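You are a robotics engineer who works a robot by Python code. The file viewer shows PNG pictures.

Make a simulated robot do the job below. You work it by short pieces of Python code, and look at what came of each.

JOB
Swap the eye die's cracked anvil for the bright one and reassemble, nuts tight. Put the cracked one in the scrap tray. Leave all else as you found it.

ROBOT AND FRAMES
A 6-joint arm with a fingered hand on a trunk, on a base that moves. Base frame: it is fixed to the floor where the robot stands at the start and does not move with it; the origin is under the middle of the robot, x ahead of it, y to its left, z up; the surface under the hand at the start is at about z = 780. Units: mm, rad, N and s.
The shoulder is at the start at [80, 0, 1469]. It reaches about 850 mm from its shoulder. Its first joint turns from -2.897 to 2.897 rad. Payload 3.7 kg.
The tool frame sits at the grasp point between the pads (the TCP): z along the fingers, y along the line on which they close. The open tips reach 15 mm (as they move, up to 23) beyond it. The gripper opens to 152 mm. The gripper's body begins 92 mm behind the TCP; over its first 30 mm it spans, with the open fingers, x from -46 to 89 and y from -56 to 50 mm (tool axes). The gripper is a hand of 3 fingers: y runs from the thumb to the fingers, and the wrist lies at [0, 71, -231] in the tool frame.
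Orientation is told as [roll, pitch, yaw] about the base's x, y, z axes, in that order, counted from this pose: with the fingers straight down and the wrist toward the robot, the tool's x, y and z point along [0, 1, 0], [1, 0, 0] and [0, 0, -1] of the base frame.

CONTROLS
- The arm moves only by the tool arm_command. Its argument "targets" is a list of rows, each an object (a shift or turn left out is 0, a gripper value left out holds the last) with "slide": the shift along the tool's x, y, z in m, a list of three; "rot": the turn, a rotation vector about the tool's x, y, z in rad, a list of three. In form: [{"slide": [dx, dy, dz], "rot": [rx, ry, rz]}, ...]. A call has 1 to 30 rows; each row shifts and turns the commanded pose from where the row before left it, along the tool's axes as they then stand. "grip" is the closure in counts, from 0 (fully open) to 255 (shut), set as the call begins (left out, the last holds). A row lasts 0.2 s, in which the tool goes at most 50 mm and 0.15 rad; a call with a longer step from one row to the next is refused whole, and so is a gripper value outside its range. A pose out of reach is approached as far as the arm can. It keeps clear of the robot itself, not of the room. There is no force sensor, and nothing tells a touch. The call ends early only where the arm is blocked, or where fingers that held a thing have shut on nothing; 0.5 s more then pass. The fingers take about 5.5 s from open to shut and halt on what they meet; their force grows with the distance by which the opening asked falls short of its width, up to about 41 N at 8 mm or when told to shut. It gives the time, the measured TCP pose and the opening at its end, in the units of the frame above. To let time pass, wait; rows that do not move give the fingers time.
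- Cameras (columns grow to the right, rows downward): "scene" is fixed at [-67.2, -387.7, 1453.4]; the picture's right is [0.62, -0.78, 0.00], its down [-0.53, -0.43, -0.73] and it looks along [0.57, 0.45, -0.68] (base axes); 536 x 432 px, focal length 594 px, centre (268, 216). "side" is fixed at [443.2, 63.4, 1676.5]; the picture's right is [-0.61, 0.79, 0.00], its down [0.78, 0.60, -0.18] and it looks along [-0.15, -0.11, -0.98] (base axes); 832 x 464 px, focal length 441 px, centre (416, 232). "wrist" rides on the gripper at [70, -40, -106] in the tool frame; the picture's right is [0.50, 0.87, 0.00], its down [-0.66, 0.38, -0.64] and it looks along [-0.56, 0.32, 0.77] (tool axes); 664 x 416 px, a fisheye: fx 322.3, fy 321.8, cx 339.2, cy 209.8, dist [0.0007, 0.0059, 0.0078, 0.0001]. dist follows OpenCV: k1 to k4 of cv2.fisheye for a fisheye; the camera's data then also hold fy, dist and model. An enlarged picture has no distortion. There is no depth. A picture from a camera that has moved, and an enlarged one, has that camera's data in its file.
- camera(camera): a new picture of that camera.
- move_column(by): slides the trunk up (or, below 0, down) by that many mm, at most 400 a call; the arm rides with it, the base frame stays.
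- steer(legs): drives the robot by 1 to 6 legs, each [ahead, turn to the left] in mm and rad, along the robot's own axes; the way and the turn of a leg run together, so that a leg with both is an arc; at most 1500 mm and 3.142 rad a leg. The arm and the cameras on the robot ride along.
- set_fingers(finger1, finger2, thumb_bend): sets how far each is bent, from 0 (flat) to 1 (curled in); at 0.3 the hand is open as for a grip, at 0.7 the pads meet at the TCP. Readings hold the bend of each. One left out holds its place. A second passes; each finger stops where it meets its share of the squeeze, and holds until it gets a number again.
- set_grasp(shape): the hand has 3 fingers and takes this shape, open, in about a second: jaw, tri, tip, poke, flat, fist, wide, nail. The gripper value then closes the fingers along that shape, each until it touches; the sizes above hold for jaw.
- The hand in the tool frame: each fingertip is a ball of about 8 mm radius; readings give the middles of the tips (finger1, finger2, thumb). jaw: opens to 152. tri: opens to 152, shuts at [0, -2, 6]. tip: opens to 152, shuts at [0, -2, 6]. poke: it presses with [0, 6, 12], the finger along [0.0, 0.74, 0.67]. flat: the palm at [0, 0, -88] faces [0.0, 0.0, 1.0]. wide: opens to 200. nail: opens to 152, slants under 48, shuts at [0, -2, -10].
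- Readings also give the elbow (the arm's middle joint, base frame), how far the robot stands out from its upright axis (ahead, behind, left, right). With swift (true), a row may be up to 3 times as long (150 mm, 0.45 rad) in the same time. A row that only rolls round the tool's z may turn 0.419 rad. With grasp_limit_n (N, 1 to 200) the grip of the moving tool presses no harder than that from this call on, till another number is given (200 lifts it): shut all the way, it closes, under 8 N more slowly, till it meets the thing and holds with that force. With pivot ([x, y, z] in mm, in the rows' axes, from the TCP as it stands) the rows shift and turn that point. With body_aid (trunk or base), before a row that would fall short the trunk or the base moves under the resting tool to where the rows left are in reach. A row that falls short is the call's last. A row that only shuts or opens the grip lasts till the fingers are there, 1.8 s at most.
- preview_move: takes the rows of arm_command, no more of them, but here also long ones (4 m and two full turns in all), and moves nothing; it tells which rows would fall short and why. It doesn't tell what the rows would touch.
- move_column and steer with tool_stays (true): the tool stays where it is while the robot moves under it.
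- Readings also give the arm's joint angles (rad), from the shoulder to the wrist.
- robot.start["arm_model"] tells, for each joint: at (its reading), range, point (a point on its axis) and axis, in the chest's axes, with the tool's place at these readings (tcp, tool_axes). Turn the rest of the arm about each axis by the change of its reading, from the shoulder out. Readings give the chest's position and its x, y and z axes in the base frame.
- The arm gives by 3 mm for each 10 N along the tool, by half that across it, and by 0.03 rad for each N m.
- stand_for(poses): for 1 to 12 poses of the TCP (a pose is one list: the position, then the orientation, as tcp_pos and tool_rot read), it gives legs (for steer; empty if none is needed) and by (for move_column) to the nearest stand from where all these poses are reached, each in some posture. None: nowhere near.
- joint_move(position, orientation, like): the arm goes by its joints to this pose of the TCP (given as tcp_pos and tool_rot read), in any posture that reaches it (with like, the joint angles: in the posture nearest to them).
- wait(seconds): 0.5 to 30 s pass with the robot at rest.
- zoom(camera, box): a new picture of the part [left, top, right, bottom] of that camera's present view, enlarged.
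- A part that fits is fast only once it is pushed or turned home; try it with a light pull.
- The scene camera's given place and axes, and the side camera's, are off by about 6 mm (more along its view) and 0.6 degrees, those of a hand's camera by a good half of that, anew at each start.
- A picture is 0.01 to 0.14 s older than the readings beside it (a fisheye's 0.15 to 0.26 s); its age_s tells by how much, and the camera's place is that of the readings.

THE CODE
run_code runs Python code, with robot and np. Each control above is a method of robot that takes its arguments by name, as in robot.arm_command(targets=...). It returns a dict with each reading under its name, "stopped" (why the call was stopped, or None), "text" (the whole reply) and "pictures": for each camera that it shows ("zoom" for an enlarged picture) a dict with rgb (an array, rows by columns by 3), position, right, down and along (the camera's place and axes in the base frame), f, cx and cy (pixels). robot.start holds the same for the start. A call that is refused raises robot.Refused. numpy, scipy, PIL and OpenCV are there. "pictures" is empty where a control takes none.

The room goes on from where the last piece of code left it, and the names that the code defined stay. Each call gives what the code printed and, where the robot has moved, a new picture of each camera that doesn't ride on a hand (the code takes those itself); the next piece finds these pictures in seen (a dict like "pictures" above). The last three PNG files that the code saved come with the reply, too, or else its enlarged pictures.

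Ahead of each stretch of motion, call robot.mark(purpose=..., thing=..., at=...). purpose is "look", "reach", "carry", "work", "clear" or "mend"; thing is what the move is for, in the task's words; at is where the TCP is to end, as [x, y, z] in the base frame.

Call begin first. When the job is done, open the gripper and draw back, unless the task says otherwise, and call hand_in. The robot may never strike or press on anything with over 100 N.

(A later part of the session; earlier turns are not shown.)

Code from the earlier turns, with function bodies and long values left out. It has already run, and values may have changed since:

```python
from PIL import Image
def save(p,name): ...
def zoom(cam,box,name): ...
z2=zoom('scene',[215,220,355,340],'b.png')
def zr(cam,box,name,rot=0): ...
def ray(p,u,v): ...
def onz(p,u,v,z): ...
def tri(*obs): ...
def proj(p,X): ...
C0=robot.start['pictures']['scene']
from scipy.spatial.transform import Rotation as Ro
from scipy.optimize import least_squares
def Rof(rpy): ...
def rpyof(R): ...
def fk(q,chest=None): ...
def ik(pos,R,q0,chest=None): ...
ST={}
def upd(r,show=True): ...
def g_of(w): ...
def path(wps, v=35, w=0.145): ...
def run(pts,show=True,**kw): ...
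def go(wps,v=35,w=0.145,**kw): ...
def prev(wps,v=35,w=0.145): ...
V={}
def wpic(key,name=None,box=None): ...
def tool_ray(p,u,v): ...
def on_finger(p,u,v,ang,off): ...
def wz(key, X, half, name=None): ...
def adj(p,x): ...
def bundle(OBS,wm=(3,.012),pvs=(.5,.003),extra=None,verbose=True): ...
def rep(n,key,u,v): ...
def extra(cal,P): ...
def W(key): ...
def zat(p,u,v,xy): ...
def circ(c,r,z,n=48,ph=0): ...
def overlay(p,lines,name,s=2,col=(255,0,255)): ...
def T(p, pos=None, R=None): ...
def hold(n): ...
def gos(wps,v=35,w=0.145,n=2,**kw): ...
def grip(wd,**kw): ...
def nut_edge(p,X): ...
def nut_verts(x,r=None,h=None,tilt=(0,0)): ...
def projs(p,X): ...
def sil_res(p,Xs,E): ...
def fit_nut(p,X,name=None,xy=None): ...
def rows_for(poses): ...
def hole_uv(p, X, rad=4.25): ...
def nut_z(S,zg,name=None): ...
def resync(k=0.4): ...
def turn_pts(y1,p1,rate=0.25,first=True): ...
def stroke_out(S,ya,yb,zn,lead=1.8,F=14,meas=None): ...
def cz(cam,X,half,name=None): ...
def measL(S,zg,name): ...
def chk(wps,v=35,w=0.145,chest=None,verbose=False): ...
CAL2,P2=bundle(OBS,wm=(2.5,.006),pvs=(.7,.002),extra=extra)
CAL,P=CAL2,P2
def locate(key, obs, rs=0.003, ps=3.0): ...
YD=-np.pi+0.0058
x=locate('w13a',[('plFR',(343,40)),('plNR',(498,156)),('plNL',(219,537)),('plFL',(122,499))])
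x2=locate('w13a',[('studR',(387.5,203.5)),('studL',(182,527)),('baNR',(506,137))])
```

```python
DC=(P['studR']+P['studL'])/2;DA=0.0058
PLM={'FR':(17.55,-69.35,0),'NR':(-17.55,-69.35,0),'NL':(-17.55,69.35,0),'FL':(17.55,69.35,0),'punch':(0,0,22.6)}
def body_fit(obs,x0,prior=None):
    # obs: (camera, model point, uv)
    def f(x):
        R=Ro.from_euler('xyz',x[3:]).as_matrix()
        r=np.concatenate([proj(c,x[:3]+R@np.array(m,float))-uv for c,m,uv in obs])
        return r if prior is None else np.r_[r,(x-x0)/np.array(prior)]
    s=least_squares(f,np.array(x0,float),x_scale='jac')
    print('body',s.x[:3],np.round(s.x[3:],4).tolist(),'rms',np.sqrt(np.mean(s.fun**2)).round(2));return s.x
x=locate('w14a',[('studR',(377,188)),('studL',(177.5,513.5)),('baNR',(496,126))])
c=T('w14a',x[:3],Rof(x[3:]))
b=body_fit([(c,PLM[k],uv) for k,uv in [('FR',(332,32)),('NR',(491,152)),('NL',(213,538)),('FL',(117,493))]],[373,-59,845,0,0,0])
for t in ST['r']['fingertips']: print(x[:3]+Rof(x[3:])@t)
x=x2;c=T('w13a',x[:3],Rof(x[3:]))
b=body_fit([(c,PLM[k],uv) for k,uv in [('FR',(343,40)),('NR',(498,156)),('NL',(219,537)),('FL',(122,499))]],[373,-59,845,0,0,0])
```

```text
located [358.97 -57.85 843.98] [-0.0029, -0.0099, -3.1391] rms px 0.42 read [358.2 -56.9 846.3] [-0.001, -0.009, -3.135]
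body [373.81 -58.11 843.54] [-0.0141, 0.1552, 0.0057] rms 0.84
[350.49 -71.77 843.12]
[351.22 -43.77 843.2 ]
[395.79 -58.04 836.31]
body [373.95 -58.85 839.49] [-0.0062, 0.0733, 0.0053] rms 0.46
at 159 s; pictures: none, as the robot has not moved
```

```python
robot.mark(purpose='mend',thing='guide plate with the punch',at=[365,-59,839.5])
go([([358.8,-58.8,840.5],YD,3)],grasp_limit_n=14)
r=upd(robot.set_fingers(finger1=0.535,finger2=0.535,thumb_bend=0.52));print(r['bend'])
gos([([365.0,-59.3,840.0],YD,4)],n=1)
wpic('w15a','b.png',[180,0,520,340]);cz('scene',[373,-59,835],62,'c.png')
```

```text
t 159.7 pos [357.8 -58.9 842.2] rpy [-0.002, -0.006, -3.135] cmd [358.8 -58.8 840.5] -3.136 w 43.6 stop None 
   tips [[15.7, 8.7, 2.7], [-15.3, 7.9, 2.3], [0.0, -38.4, 6.9]] q [0.208, -0.003, 0.0, 1.459, 0.194, -0.784, 2.84] chest [-74.8, 0.3, 1478.6]
t 161.0 pos [358.9 -58.5 841.2] rpy [-0.002, -0.006, -3.135] cmd [358.8 -58.8 840.5] -3.136 w 54.9 stop None 
   tips [[32.0, 19.2, 4.1], [-32.9, 19.2, 4.7], [-0.3, -42.5, 6.0]] q [0.208, -0.005, 0.0, 1.463, 0.194, -0.785, 2.84] chest [-74.8, 0.3, 1478.6]
[0.55, 0.55, 0.52]
t 161.9 pos [364.2 -60.1 841.3] rpy [-0.002, -0.006, -3.135] cmd [365.  -59.3 840. ] -3.136 w 57.3 stop None 
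   tips [[34.5, 20.8, 5.8], [-35.8, 20.5, 6.1], [-0.3, -42.5, 6.0]] q [0.202, 0.012, 0.0, 1.442, 0.19, -0.78, 2.845] chest [-74.8, 0.3, 1478.6]
at 162 s; pictures: scene, side, b.png, c.png
```

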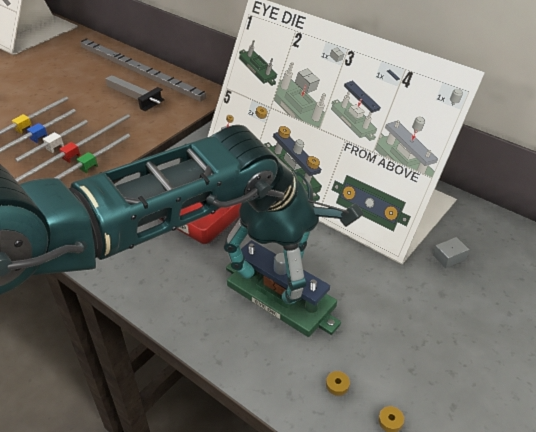

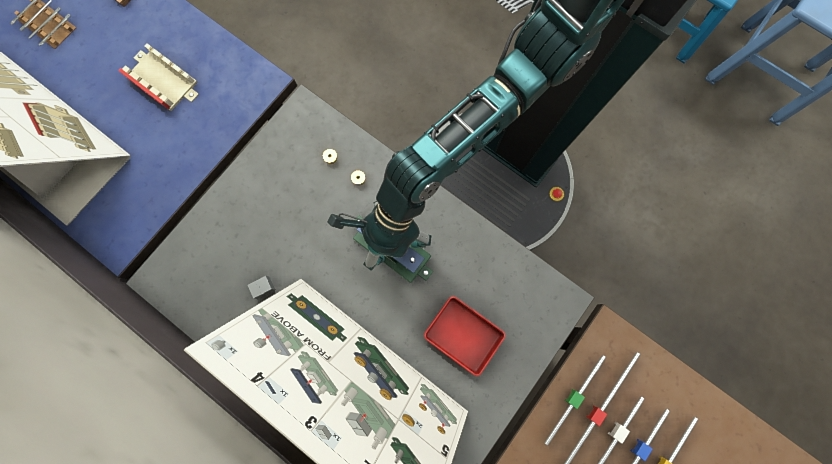

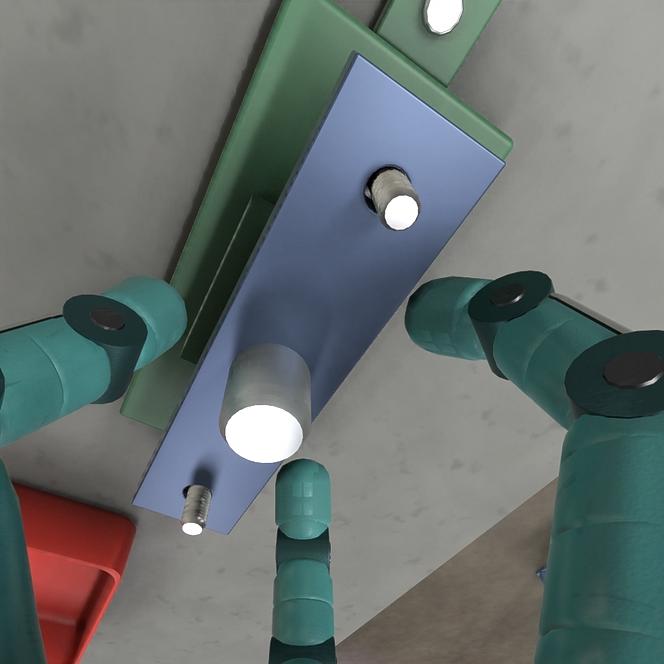

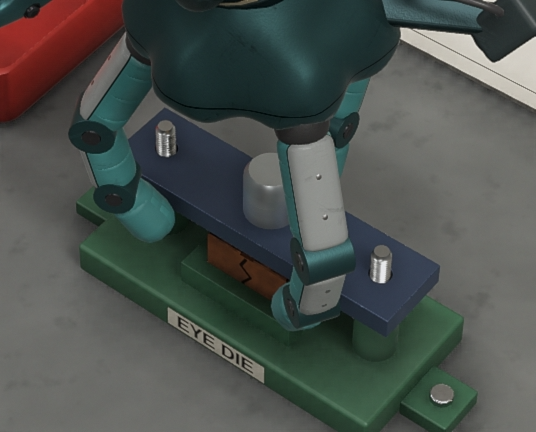

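```python
x=locate('w15a',[('studR',(401,213)),('studL',(192,528.5)),('baNR',(513,145))])
c=T('w15a',x[:3],Rof(x[3:]))
b=body_fit([(c,PLM[k],uv) for k,uv in [('FR',(357,53)),('NR',(506,163)),('NL',(228,534)),('FL',(134,503))]],[373,-59,845,0,0,0])
for t in ST['r']['fingertips']: print(x[:3]+Rof(x[3:])@t)
print(ST['r']['bend'])
```

```text
located [364.66 -58.8  841.04] [-0.0024, -0.0056, -3.1381] rms px 0.18 read [364.2 -60.1 841.3] [-0.002, -0.006, -3.135]
body [373.81 -58.94 839.13] [-0.0088, 0.0057, 0.0121] rms 0.32
[343.95 -93.36 835.27]
[344.01 -23.06 835.14]
[407.13 -58.34 834.8 ]
[0.53, 0.53, 0.52]
at 162 s; pictures: none, as the robot has not moved
```

```python
ST['cp']=np.array([364.7,-58.8,840.8])
r=upd(robot.set_fingers(finger1=0.587,finger2=0.587,thumb_bend=0.595));print(r['bend'])
wpic('w16a','b.png',[180,0,520,340])
```

```text
t 163.2 pos [364.7 -60.2 840.9] rpy [-0.002, -0.006, -3.135] cmd [364.7 -58.8 840.8] -3.136 w 40.1 stop None 
   tips [[28.5, 15.8, 6.1], [-28.3, 15.9, 6.4], [0.4, -30.7, 6.7]] q [0.204, 0.012, 0.0, 1.44, 0.192, -0.778, 2.843] chest [-74.4, 0.2, 1478.6]
[0.57, 0.57, 0.59]
at 163 s; pictures: scene, side, b.png
```

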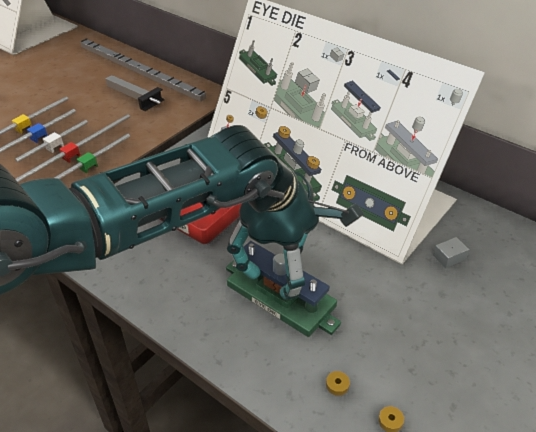

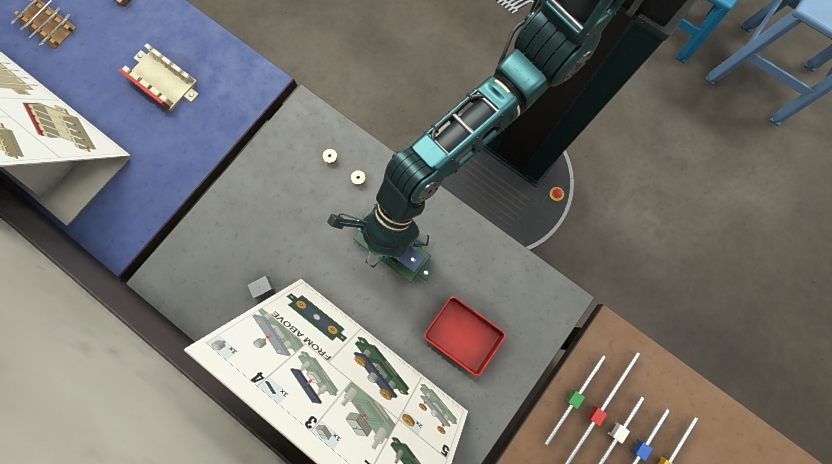

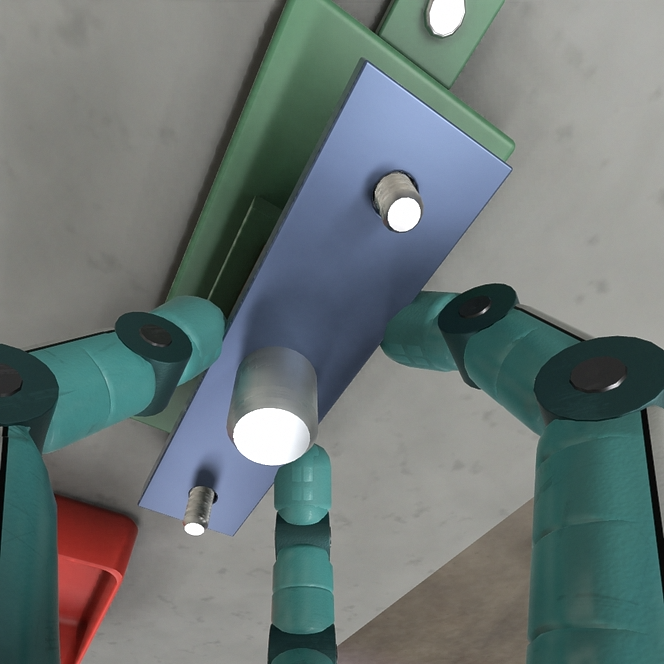

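```python
x=locate('w16a',[('studR',(404,215)),('studL',(194.5,529)),('baNR',(515,146))])
c=T('w16a',x[:3],Rof(x[3:]))
b=body_fit([(c,PLM[k],uv) for k,uv in [('FR',(366,61)),('NR',(513,169)),('NL',(233,536)),('FL',(139,505))]],[373,-59,845,0,0,0])
robot.mark(purpose='carry',thing='guide plate with the punch',at=[291,-247,808])
gos([([365.2,-58.8,850],YD,3)],n=1)
wpic('w17a','b.png',[180,0,520,340]);cz('scene',[373,-59,835],62,'c.png')
```

```text
located [365.41 -58.78 841.09] [-0.0029, -0.0057, -3.139] rms px 0.22 read [364.7 -60.2 840.9] [-0.002, -0.006, -3.135]
body [372.6  -58.81 839.23] [-0.0082, 0.0056, 0.0107] rms 0.12
t 164.4 pos [364.6 -58.5 848.1] rpy [-0.001, -0.008, -3.137] cmd [365.2 -58.8 850. ] -3.136 w 40.0 stop None 
   tips [[28.5, 15.8, 6.1], [-28.3, 15.9, 6.4], [0.4, -30.7, 6.7]] q [0.206, 0.01, 0.0, 1.471, 0.187, -0.81, 2.85] chest [-74.5, -1.3, 1477.9]
at 164 s; pictures: scene, side, b.png, c.png
```

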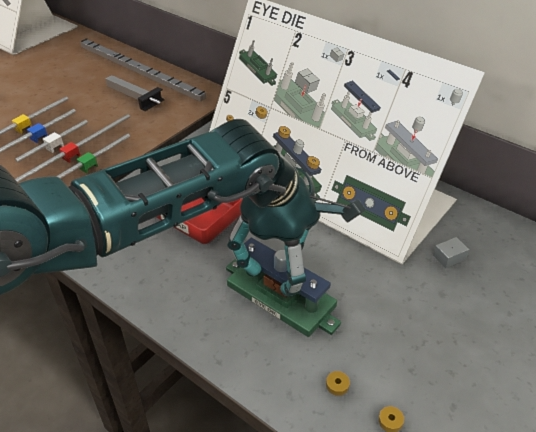

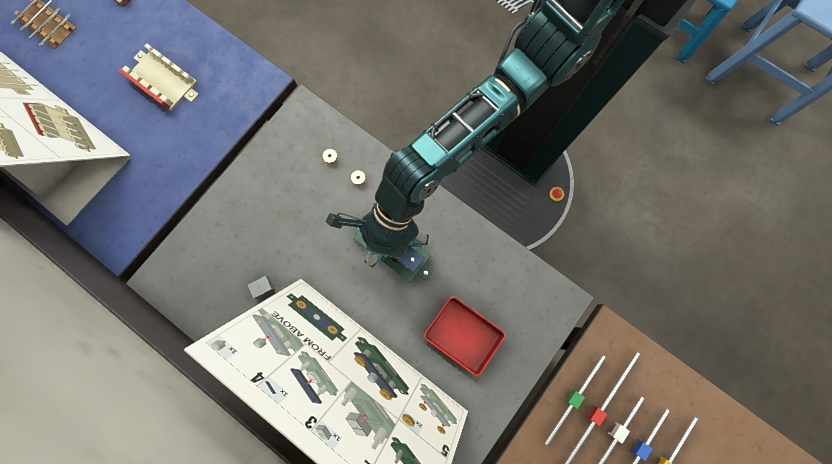

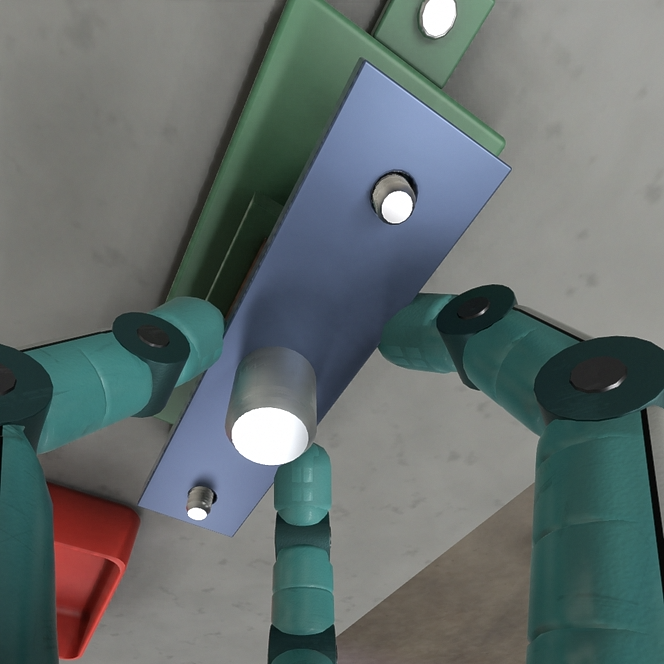

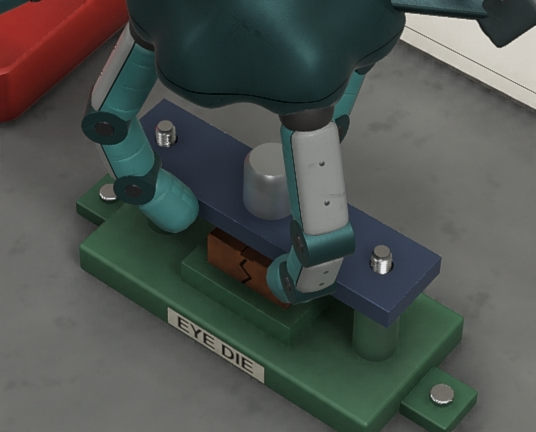

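```python
wps=[([365.4,-58.8,868],YD,5),([365.4,-58.8,884],YD,10),([345,-90,892],YD,20),([300,-215,870],YD,30),([291.5,-247,845],YD,22),([291.5,-247,824],YD,11)]
if chk(wps)>0:
    gos(wps)
    wpic('w18','a.png');wpic('w18a','b.png',[180,0,520,340]);sc=cz('scene',[299,-247,815],62,'c.png')
```

```text
margin 0.113 end q [ 0.85  0.13  0.    1.23  0.63 -0.96  2.02]
t 168.3 pos [ 291.6 -247.7  823.5] rpy [0.002, -0.002, -3.136] cmd [ 291.5 -247.   824. ] -3.136 w 40.2 stop None 
   tips [[28.5, 15.8, 6.1], [-28.3, 15.9, 6.4], [0.4, -30.7, 6.7]] q [0.855, 0.133, 0.0, 1.222, 0.635, -0.96, 2.012] chest [-74.7, -1.7, 1477.9]
at 168 s; pictures: scene, side, a.png, b.png, c.png
```

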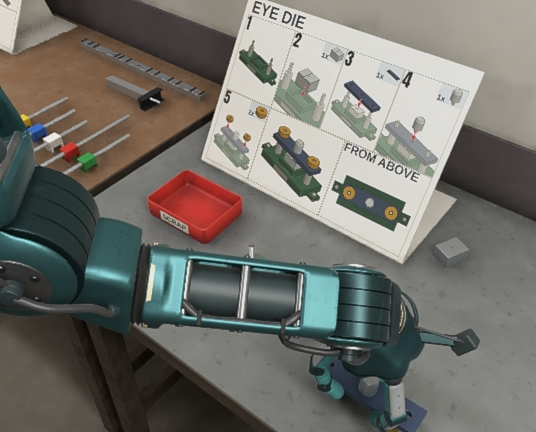

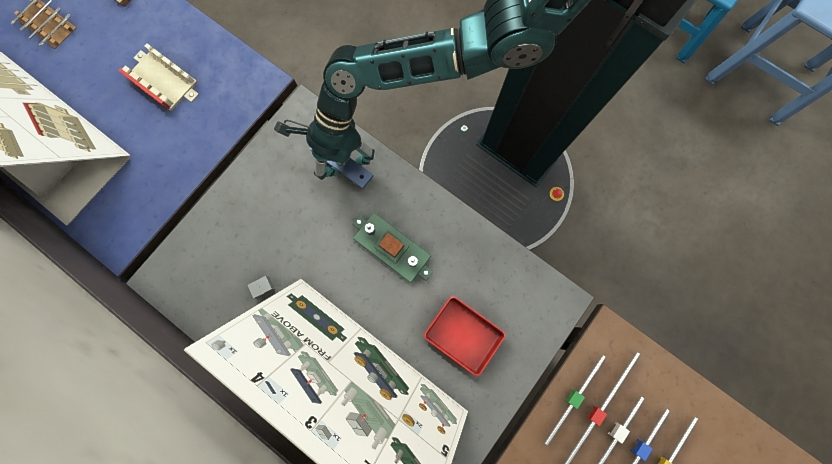

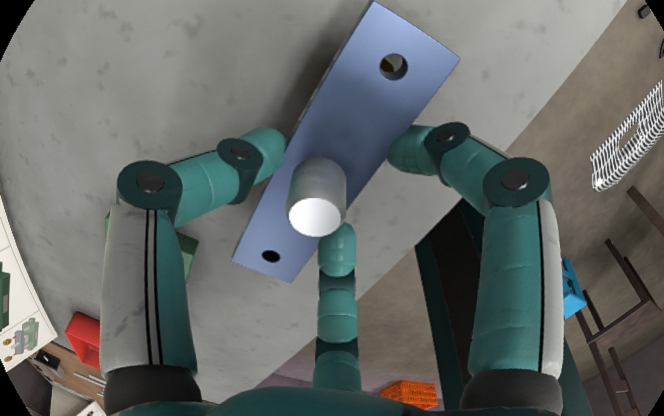

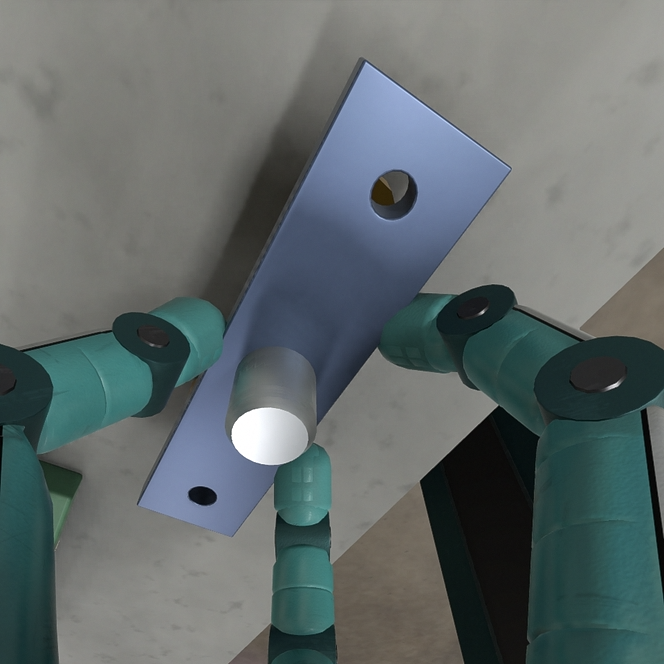

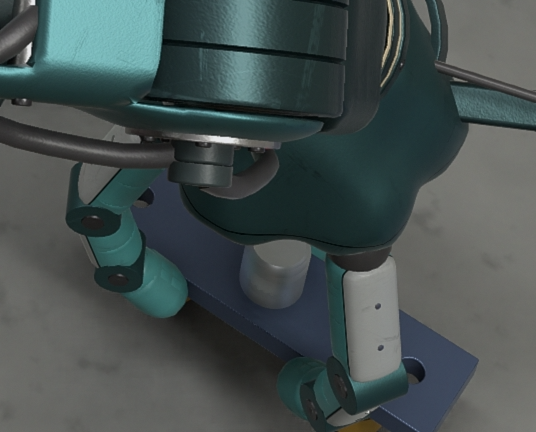

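```python
gos([([291.5,-247,814],YD,5),([291.5,-247,808.6],YD,2.7)],n=1)
wpic('w19a',None,[180,0,520,340])
robot.mark(purpose='clear',thing='guide plate with the punch',at=[291.5,-247,850])
r=upd(robot.set_fingers(finger1=0.53,finger2=0.53,thumb_bend=0.52));print(r['bend'])
wpic('w19b','b.png',[180,0,520,340])
sd3=cz('side',[373,-59,812],26,'a.png')
sd4=cz('side',[373,-59,812],48,'c.png')
```

```text
t 169.5 pos [ 290.9 -247.   809.2] rpy [0.002, -0.002, -3.136] cmd [ 291.5 -247.   808.6] -3.136 w 40.2 stop None 
   tips [[28.5, 15.8, 6.1], [-28.3, 15.9, 6.4], [0.4, -30.7, 6.7]] q [0.855, 0.152, 0.0, 1.134, 0.667, -0.906, 1.962] chest [-74.7, -1.6, 1477.9]
t 170.6 pos [ 290.7 -246.9  809.3] rpy [0.002, 0.0, -3.136] cmd [ 291.5 -247.   808.6] -3.136 w 57.3 stop None 
   tips [[34.7, 20.5, 6.0], [-35.5, 21.3, 6.8], [0.1, -43.2, 6.4]] q [0.855, 0.152, 0.0, 1.134, 0.668, -0.904, 1.958] chest [-74.0, 0.8, 1479.9]
[0.53, 0.53, 0.52]
at 171 s; pictures: scene, side, b.png, a.png, c.png
```

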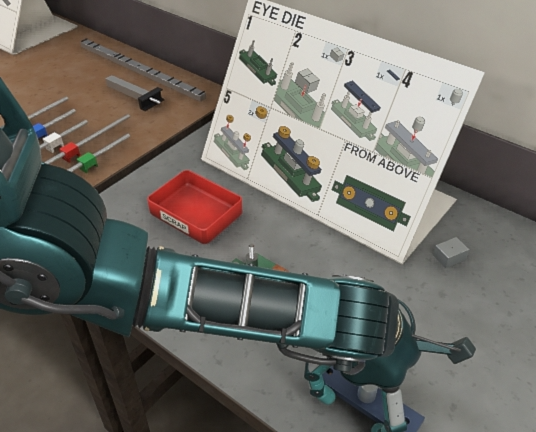

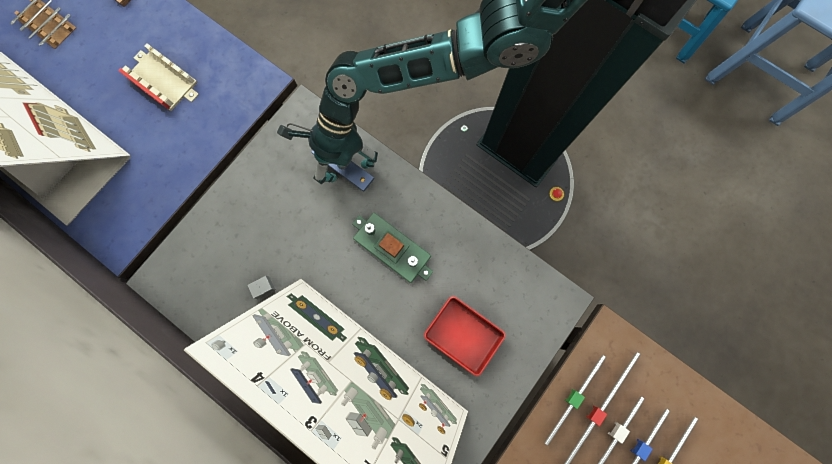

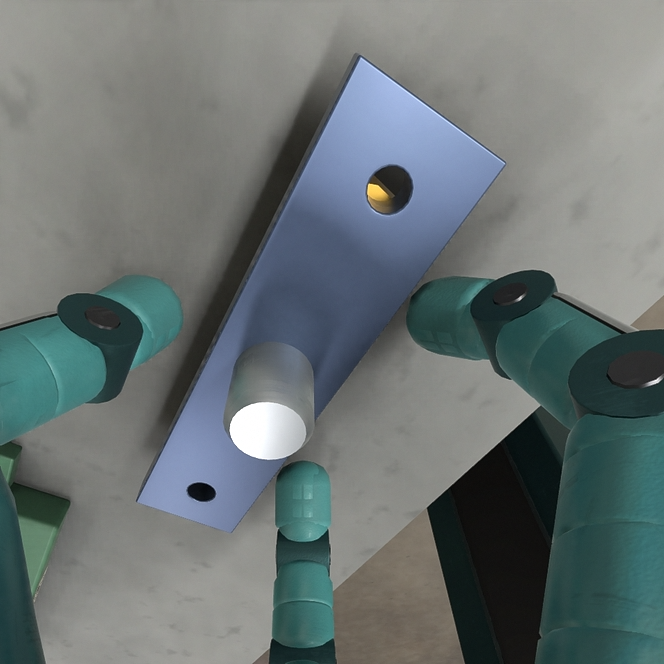

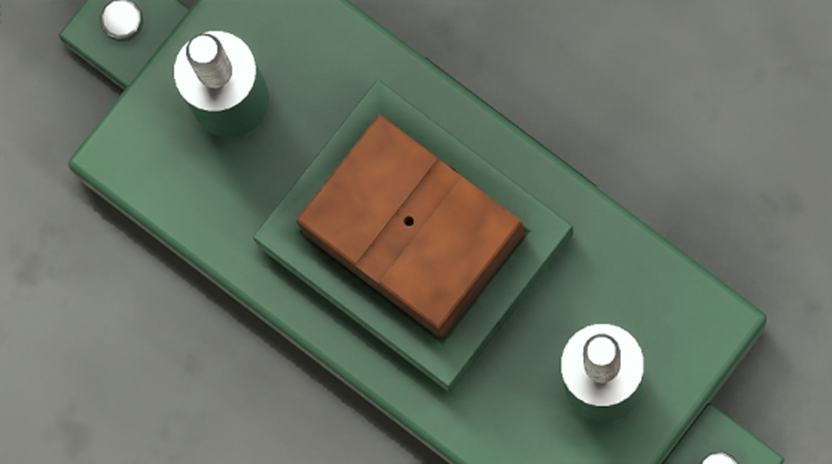

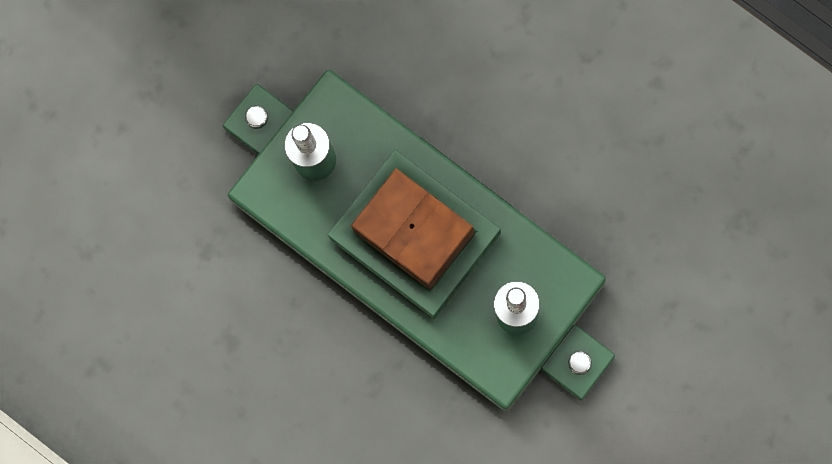

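```python
zc=adj(z2,CAL['c'])
print('rimNR',tri((zc,276,299),(sd3,379,80)),'rimNL',tri((zc,164,234),(sd3,573,229)))
print('studs',onz(sd3,204,48,853.1),onz(sd3,601,350,853.1))
robot.mark(purpose='reach',thing='cracked anvil',at=[360,-59,821])
wps=[([291.5,-247,835],YD,13),([295,-240,862],YD,28),([325,-150,892],YD),([355,-70,884],YD),([360,-59,872],YD,18),([360,-59,850],YD,12)]
if chk(wps)>0:
    gos(wps)
    wpic('w20','a.png');wpic('w20a','b.png',[180,0,520,340]);sc=cz('scene',[373,-59,815],50,'c.png')
```

```text
rimNR (array([350.9 , -86.57, 808.59]), [0.27074299158484705, 0.27074299158471776]) rimNL (array([350.58, -31.24, 806.13]), [0.10007212166598804, 0.10007212166607347])
studs [ 373.13 -112.52  853.1 ] [372.51  -5.31 853.1 ]
margin 0.139 end q [ 0.21 -0.01  0.    1.49  0.19 -0.81  2.84]
t 173.9 pos [361.7 -59.4 849. ] rpy [0.002, 0.0, -3.136] cmd [360. -59. 850.] -3.136 w 57.1 stop None 
   tips [[34.7, 20.5, 6.0], [-34.6, 20.5, 6.0], [0.0, -42.0, 6.3]] q [0.206, -0.009, 0.0, 1.494, 0.187, -0.808, 2.847] chest [-73.9, 0.9, 1479.9]
at 174 s; pictures: scene, side, a.png, b.png, c.png
```

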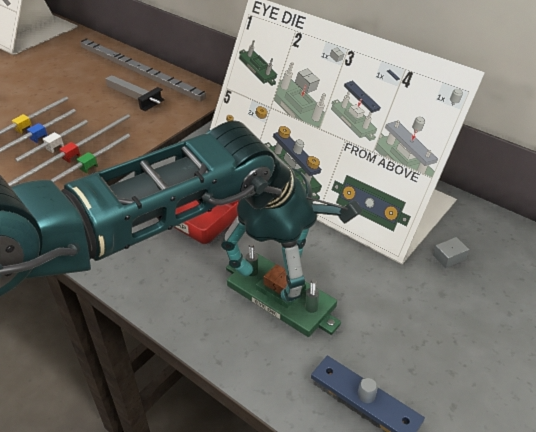

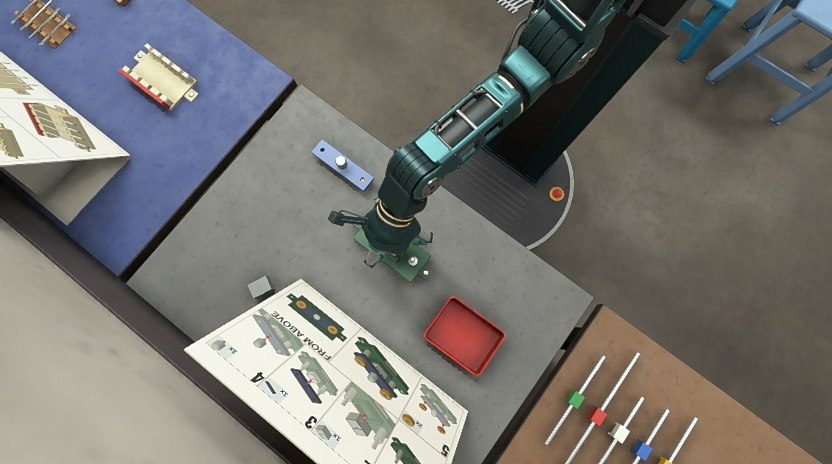

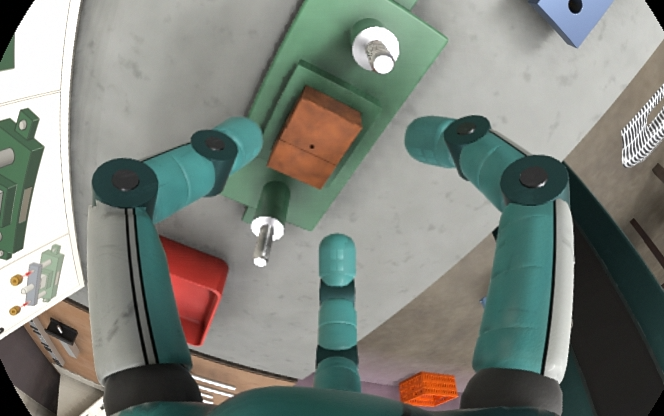

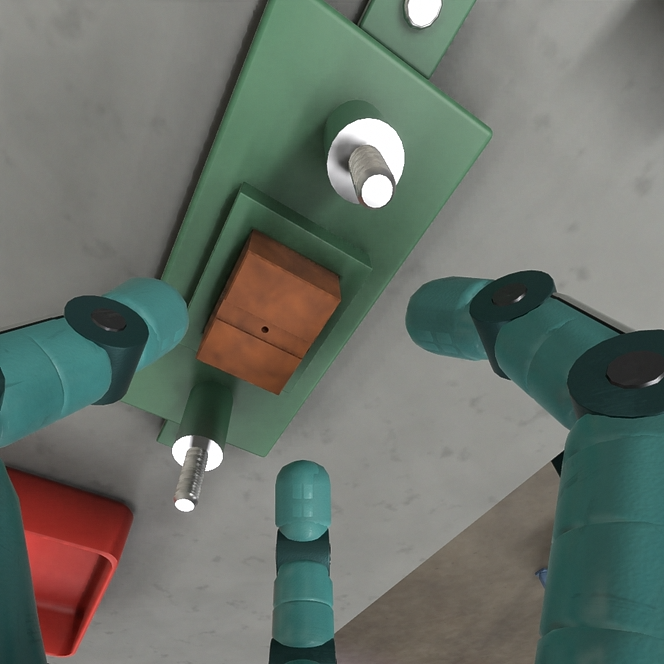

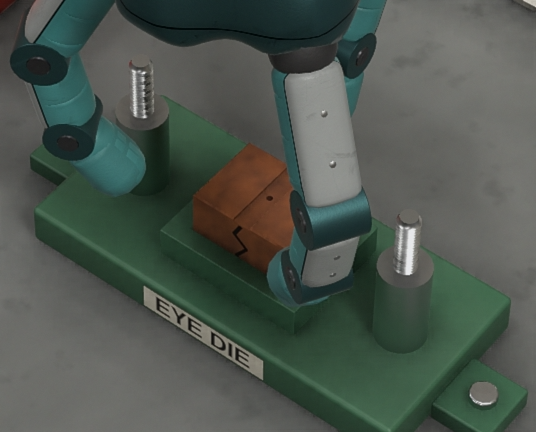

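```python
x=locate('w20a',[('studR',(377,191)),('studL',(184,505)),('baNR',(492,133)),('boltR',(423,7))])
c=T('w20a',x[:3],Rof(x[3:]));x20=x
for n,a,b,d in [('hole',(264.5,329),(408.5,221),(269.5,198)),('aNL',(279,394),(523,222),(192,194)),('aFL',(196,358),(439,331),(249,143)),('aFR',(247,250),(298,222),None),('aNR',(342,301),(379,114),None),
   ('rFR',(240,193),(255,239),(376,224)),('rNR',(367,269),(379,80),(296,313)),('rNL',None,(573,229),(160,233))]:
    ob=[(k,*uv) for k,uv in ((c,a),(sd3,b),(sc,d)) if uv]
    X,e=tri(*ob);P[n]=X;print(n,X,np.round(e,2))
print('anvil meets rim',zat(sc,194,227,P['aNL']))
wpic('w20b','b.png',[255,55,395,205])
```

```text
located [360.75 -59.29 849.38] [0.0027, -0.0001, -3.1386] rms px 0.62 read [361.7 -59.4 849. ] [0.002, 0.0, -3.136]
hole [373.26 -58.98 823.31] [0.19 0.11 0.15]
aNL [358.1  -39.   823.68] [0.71 0.21 0.62]
aFL [387.99 -38.69 823.19] [0.35 0.23 0.16]
aFR [388.25 -78.17 822.72] [0.08 0.08]
aNR [358.22 -78.95 824.06] [0.23 0.23]
rFR [396.09 -86.   809.2 ] [0.63 0.32 0.38]
rNR [351.37 -86.43 807.45] [0.82 0.78 0.52]
rNL [350.55 -31.17 806.26] [0.03 0.03]
anvil meets rim [358.35 -39.31 808.18]
at 174 s; pictures: b.png
```

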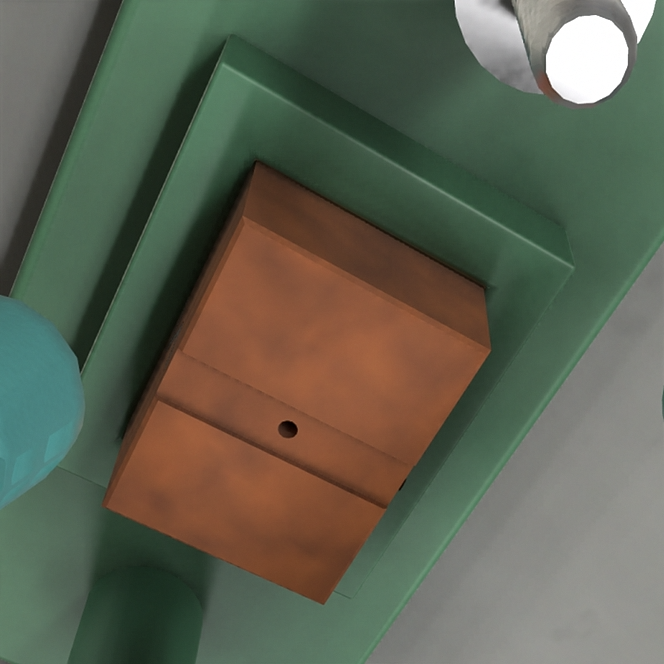

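```python
ST['cp']=x[:3].copy()
gos([([359.5,-58.8,835],YD,8),([359.5,-58.8,825.2],YD,5)],n=0)
r=upd(robot.set_fingers(finger1=0.665,finger2=0.665,thumb_bend=0.577));print(r['bend'])
r=upd(robot.wait(seconds=1.0));print(r['bend'])
wpic('w21a','b.png',[180,0,520,340]);sc=cz('scene',[373,-59,815],50,'c.png')
```

```text
t 175.1 pos [357.9 -58.7 826.5] rpy [0.002, 0.0, -3.136] cmd [359.5 -58.8 825.2] -3.136 w 57.1 stop None 
   tips [[34.7, 20.5, 6.0], [-34.6, 20.5, 6.0], [0.0, -42.0, 6.3]] q [0.208, 0.007, 0.0, 1.384, 0.206, -0.716, 2.819] chest [-73.9, 0.9, 1479.9]
t 176.3 pos [360.5 -59.2 826.6] rpy [0.001, 0.004, -3.138] cmd [359.5 -58.8 825.2] -3.136 w 33.1 stop None 
   tips [[19.8, 11.8, 7.5], [-20.8, 12.6, 7.9], [0.3, -32.8, 5.7]] q [0.206, 0.009, 0.0, 1.386, 0.208, -0.712, 2.82] chest [-74.2, -0.3, 1479.6]
[0.61, 0.61, 0.58]
t 177.3 pos [359.4 -59.4 826. ] rpy [0.001, 0.002, -3.138] cmd [359.5 -58.8 825.2] -3.136 w 32.0 stop None 
   tips [[17.1, 9.9, 7.8], [-16.8, 10.4, 7.6], [0.6, -33.5, 7.1]] q [0.206, 0.007, 0.0, 1.386, 0.206, -0.716, 2.82] chest [-74.6, -0.3, 1479.6]
[0.63, 0.63, 0.57]
at 177 s; pictures: scene, side, b.png, c.png
```

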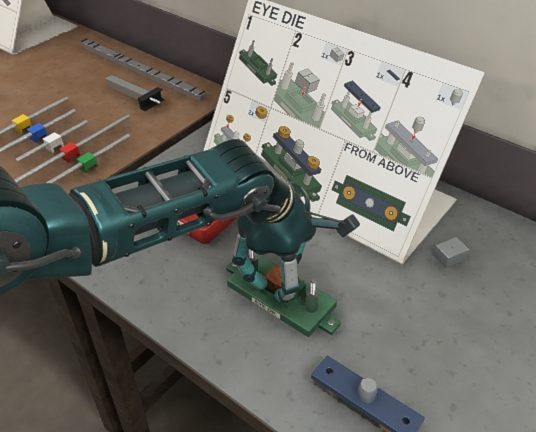

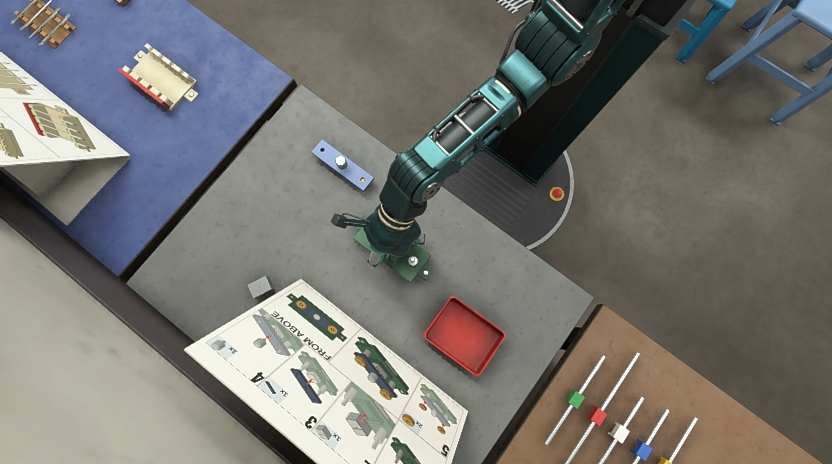

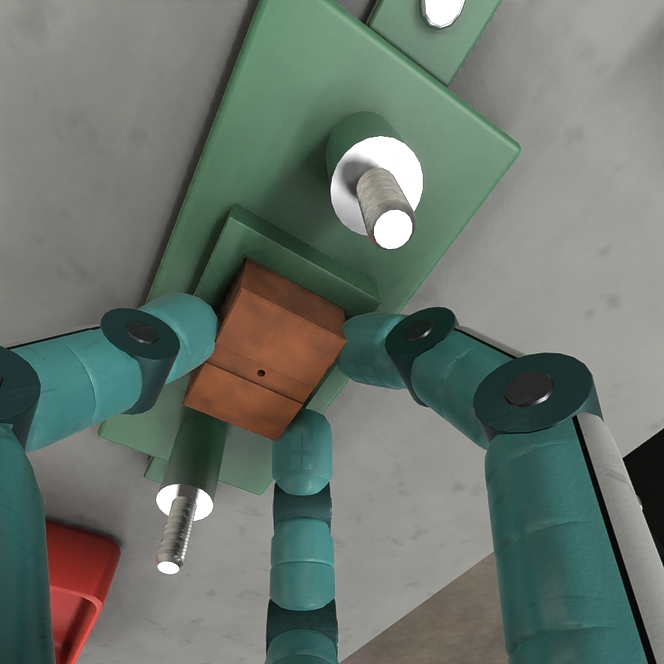

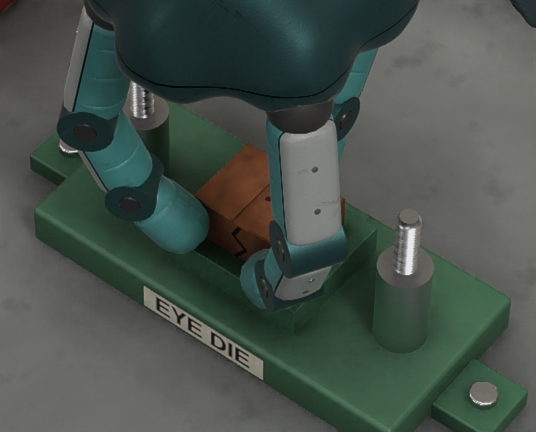

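```python
x21=locate('w21a',[('studR',(393,229)),('studL',(168.5,567)),('baNR',(521,147)),('rFR',(229,216))])
robot.mark(purpose='carry',thing='cracked anvil',at=[420,156,810])
st=cz('side',[420,156,810],50,'a.png');ct=cz('scene',[420,156,810],55)
gos([([359.5,-58.8,838],YD,3.3)],n=1)
wpic('w22a','b.png',[180,0,520,340])
Image.fromarray(C0['rgb'][160:255,140:255]).resize((920,760),Image.BICUBIC).save('c.png')
```

```text
located [360.5  -58.72 826.05] [-0.0026, 0.0006, -3.1393] rms px 1.06 read [359.4 -59.4 826. ] [0.001, 0.002, -3.138]
t 178.6 pos [358.3 -59.  838.9] rpy [0.001, -0.001, -3.136] cmd [359.5 -58.8 838. ] -3.136 w 32.0 stop None 
   tips [[17.4, 9.8, 7.2], [-18.3, 9.3, 8.2], [-0.3, -32.5, 5.7]] q [0.206, -0.003, 0.0, 1.447, 0.194, -0.766, 2.836] chest [-75.6, -0.5, 1479.2]
at 179 s; pictures: scene, side, a.png, b.png, c.png
```

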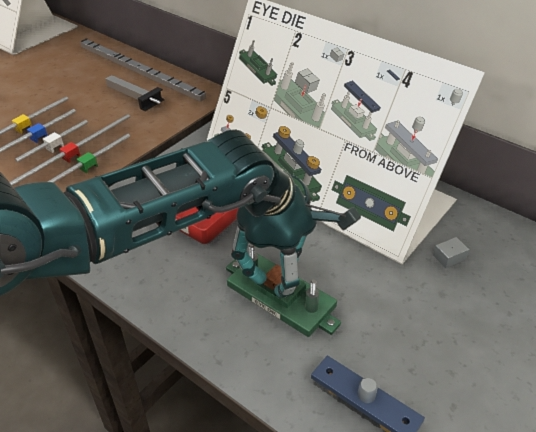

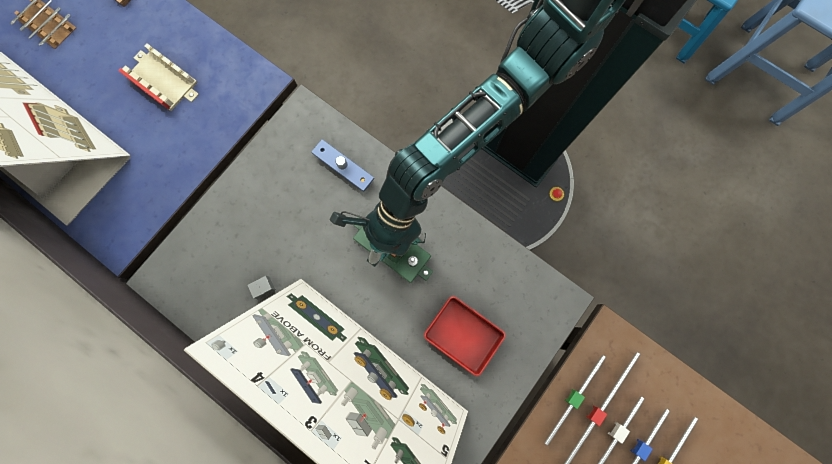

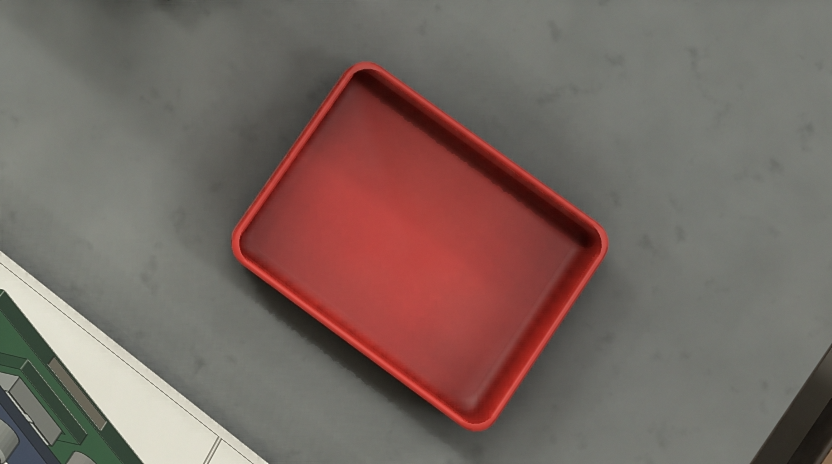

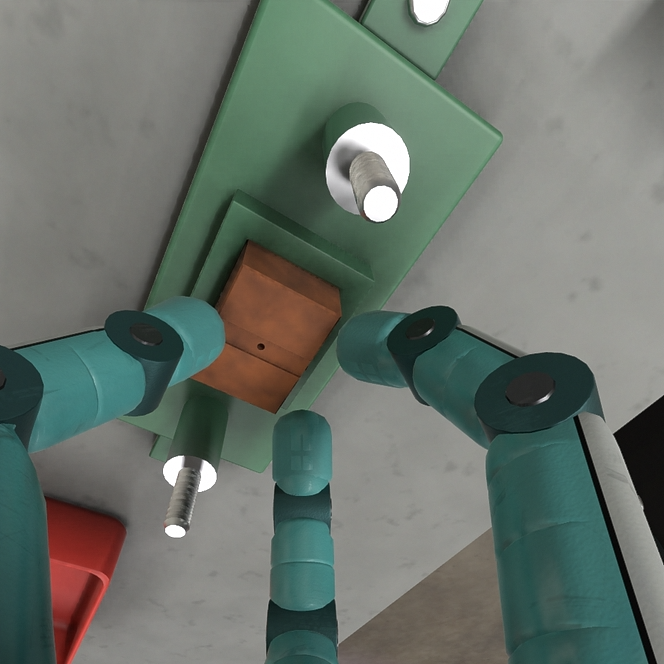

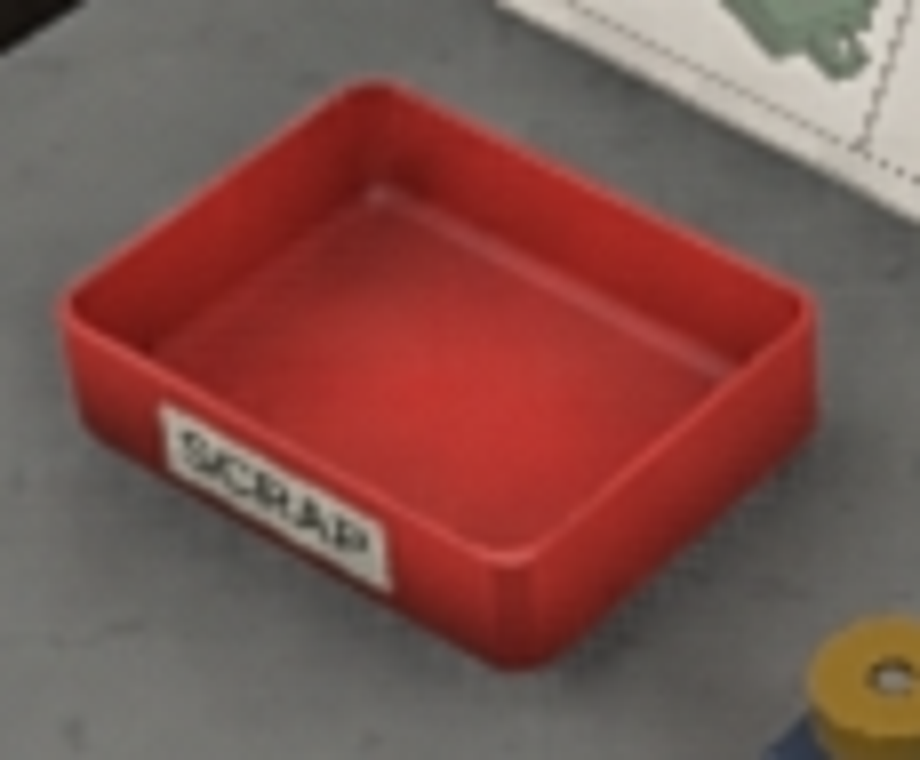

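```python
robot.mark(purpose='mend',thing='cracked anvil',at=[359.5,-58.8,824])
r=upd(robot.set_fingers(finger1=0.662,finger2=0.662,thumb_bend=0.52));print(r['bend'])
t=np.array(r['fingertips']);yf=t[:2,1].mean()
ST['cp'][0]+=0.6
xt=358.2-7.0+yf;print(xt)
gos([([xt-3,-58.8,835],YD,5),([xt-3,-58.8,826],YD,5),([xt,-58.8,823.5],YD,4)],n=0,grasp_limit_n=20)
r=upd(robot.set_fingers(thumb_bend=0.615));print(r['bend'])
wpic('w23a','b.png',[180,0,520,340]);sc=cz('scene',[373,-59,815],50,'c.png')
```

```text
t 179.5 pos [358.1 -58.9 838.9] rpy [0.001, -0.001, -3.136] cmd [359.5 -58.8 838. ] -3.136 w 37.6 stop None 
   tips [[13.1, 7.7, 5.9], [-14.5, 8.5, 6.2], [0.4, -42.2, 6.0]] q [0.206, -0.003, 0.0, 1.447, 0.195, -0.766, 2.836] chest [-75.7, -0.4, 1479.2]
[0.66, 0.66, 0.52]
359.3
t 180.8 pos [358.  -57.7 822.8] rpy [0.001, -0.001, -3.136] cmd [359.3 -58.8 823.5] -3.136 w 37.6 stop None 
   tips [[13.1, 7.7, 5.9], [-14.5, 8.5, 6.2], [0.4, -42.2, 6.0]] q [0.206, 0.007, 0.0, 1.377, 0.206, -0.707, 2.819] chest [-75.8, -0.5, 1479.2]
t 181.9 pos [359.9 -59.6 825.6] rpy [0.003, 0.006, -3.136] cmd [359.3 -58.8 823.5] -3.136 w 28.5 stop None 
   tips [[14.7, 9.0, 7.5], [-15.7, 7.4, 6.7], [0.0, -32.1, 8.1]] q [0.208, 0.007, 0.0, 1.381, 0.209, -0.707, 2.817] chest [-75.1, -0.3, 1479.2]
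[0.65, 0.65, 0.6]
at 182 s; pictures: scene, side, b.png, c.png
```

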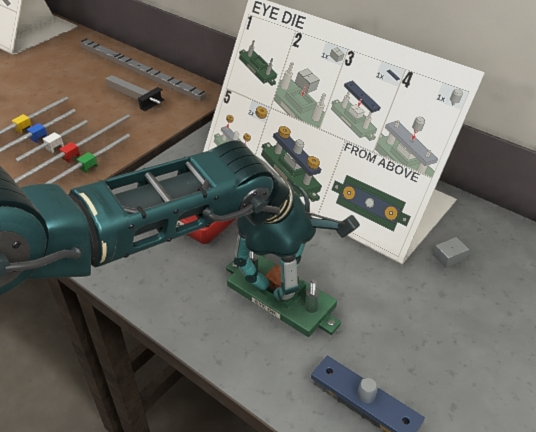

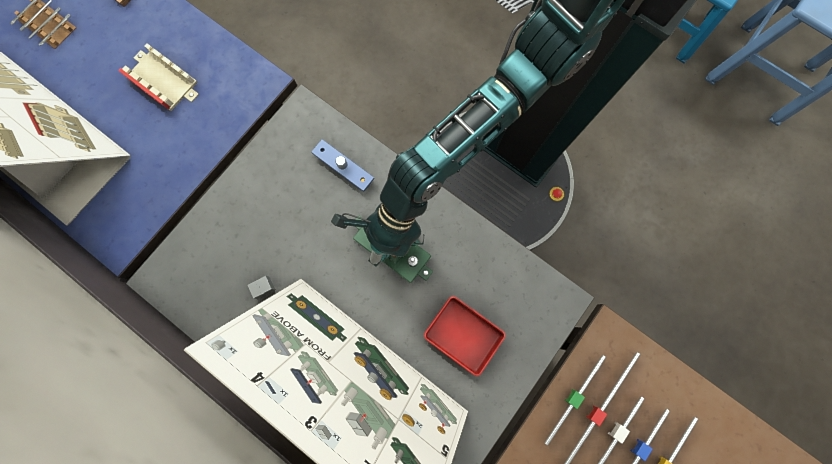

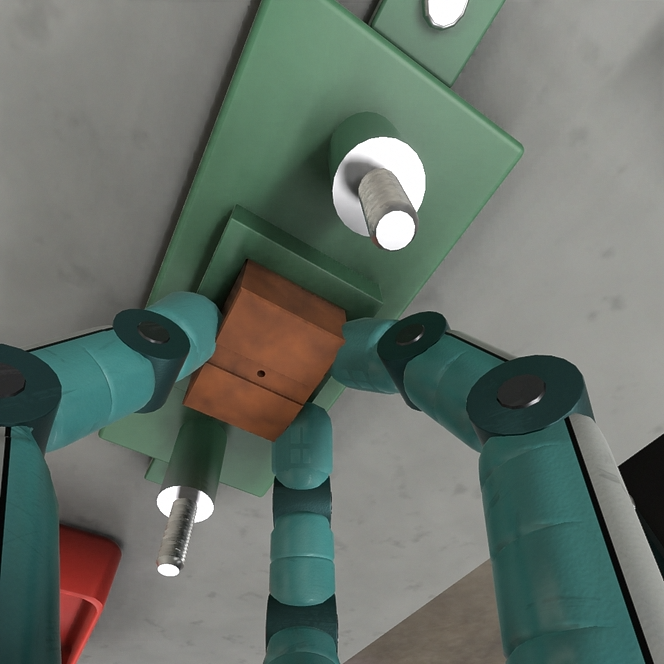

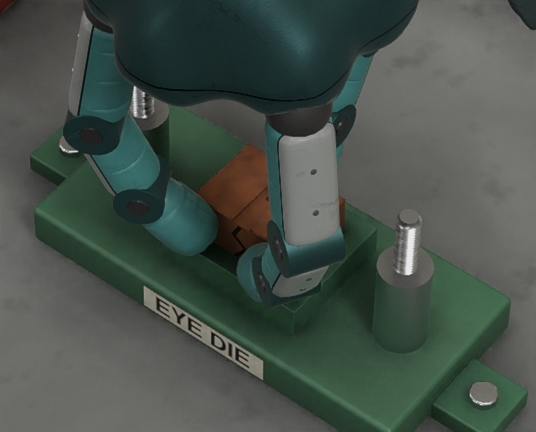

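```python
robot.mark(purpose='carry',thing='cracked anvil',at=[420,156,810])
gos([([359.8,-58.8,838],YD,3)],n=1)
wpic('w24a','b.png',[180,0,520,340]);sc=cz('scene',[373,-59,815],50,'c.png')
Cc=adj(C0,CAL['c'])
for n,a,b in [('NR',(365,64),(512,560)),('NL',(604,243),(62,308)),('FL',(478,428),(372,80)),('FR',(235,243),(814,297))]:
    print(n,tri((st,*a),(Cc,140+b[0]/8,160+b[1]/8)))
print('inner',[onz(st,*uv,812) for uv in [(480,148),(360,349),(293,161),(543,338)]])
```

```text
t 183.2 pos [357.6 -59.6 836.3] rpy [0.002, -0.001, -3.136] cmd [359.8 -58.8 838. ] -3.136 w 28.4 stop None 
   tips [[14.7, 9.0, 7.5], [-15.7, 7.4, 6.7], [0.0, -32.1, 8.1]] q [0.206, -0.007, 0.0, 1.445, 0.195, -0.763, 2.834] chest [-75.4, -0.5, 1479.2]
NR (array([379.45,  97.65, 814.44]), [0.5194925777143682, 0.5194925777142798])
NL (array([376.8 , 220.  , 813.15]), [0.5431381255205803, 0.5431381255205243])
FL (array([467.71, 221.53, 815.56]), [0.09791413738619124, 0.09791413738631205])
FR (array([470.36,  98.99, 819.22]), [0.4695383650591067, 0.46953836505924923])
inner [array([377.32, 156.66, 812.  ]), array([472.43, 165.7 , 812.  ]), array([429.14,  98.42, 812.  ]), array([423.13, 222.19, 812.  ])]
at 183 s; pictures: scene, side, b.png, c.png
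```

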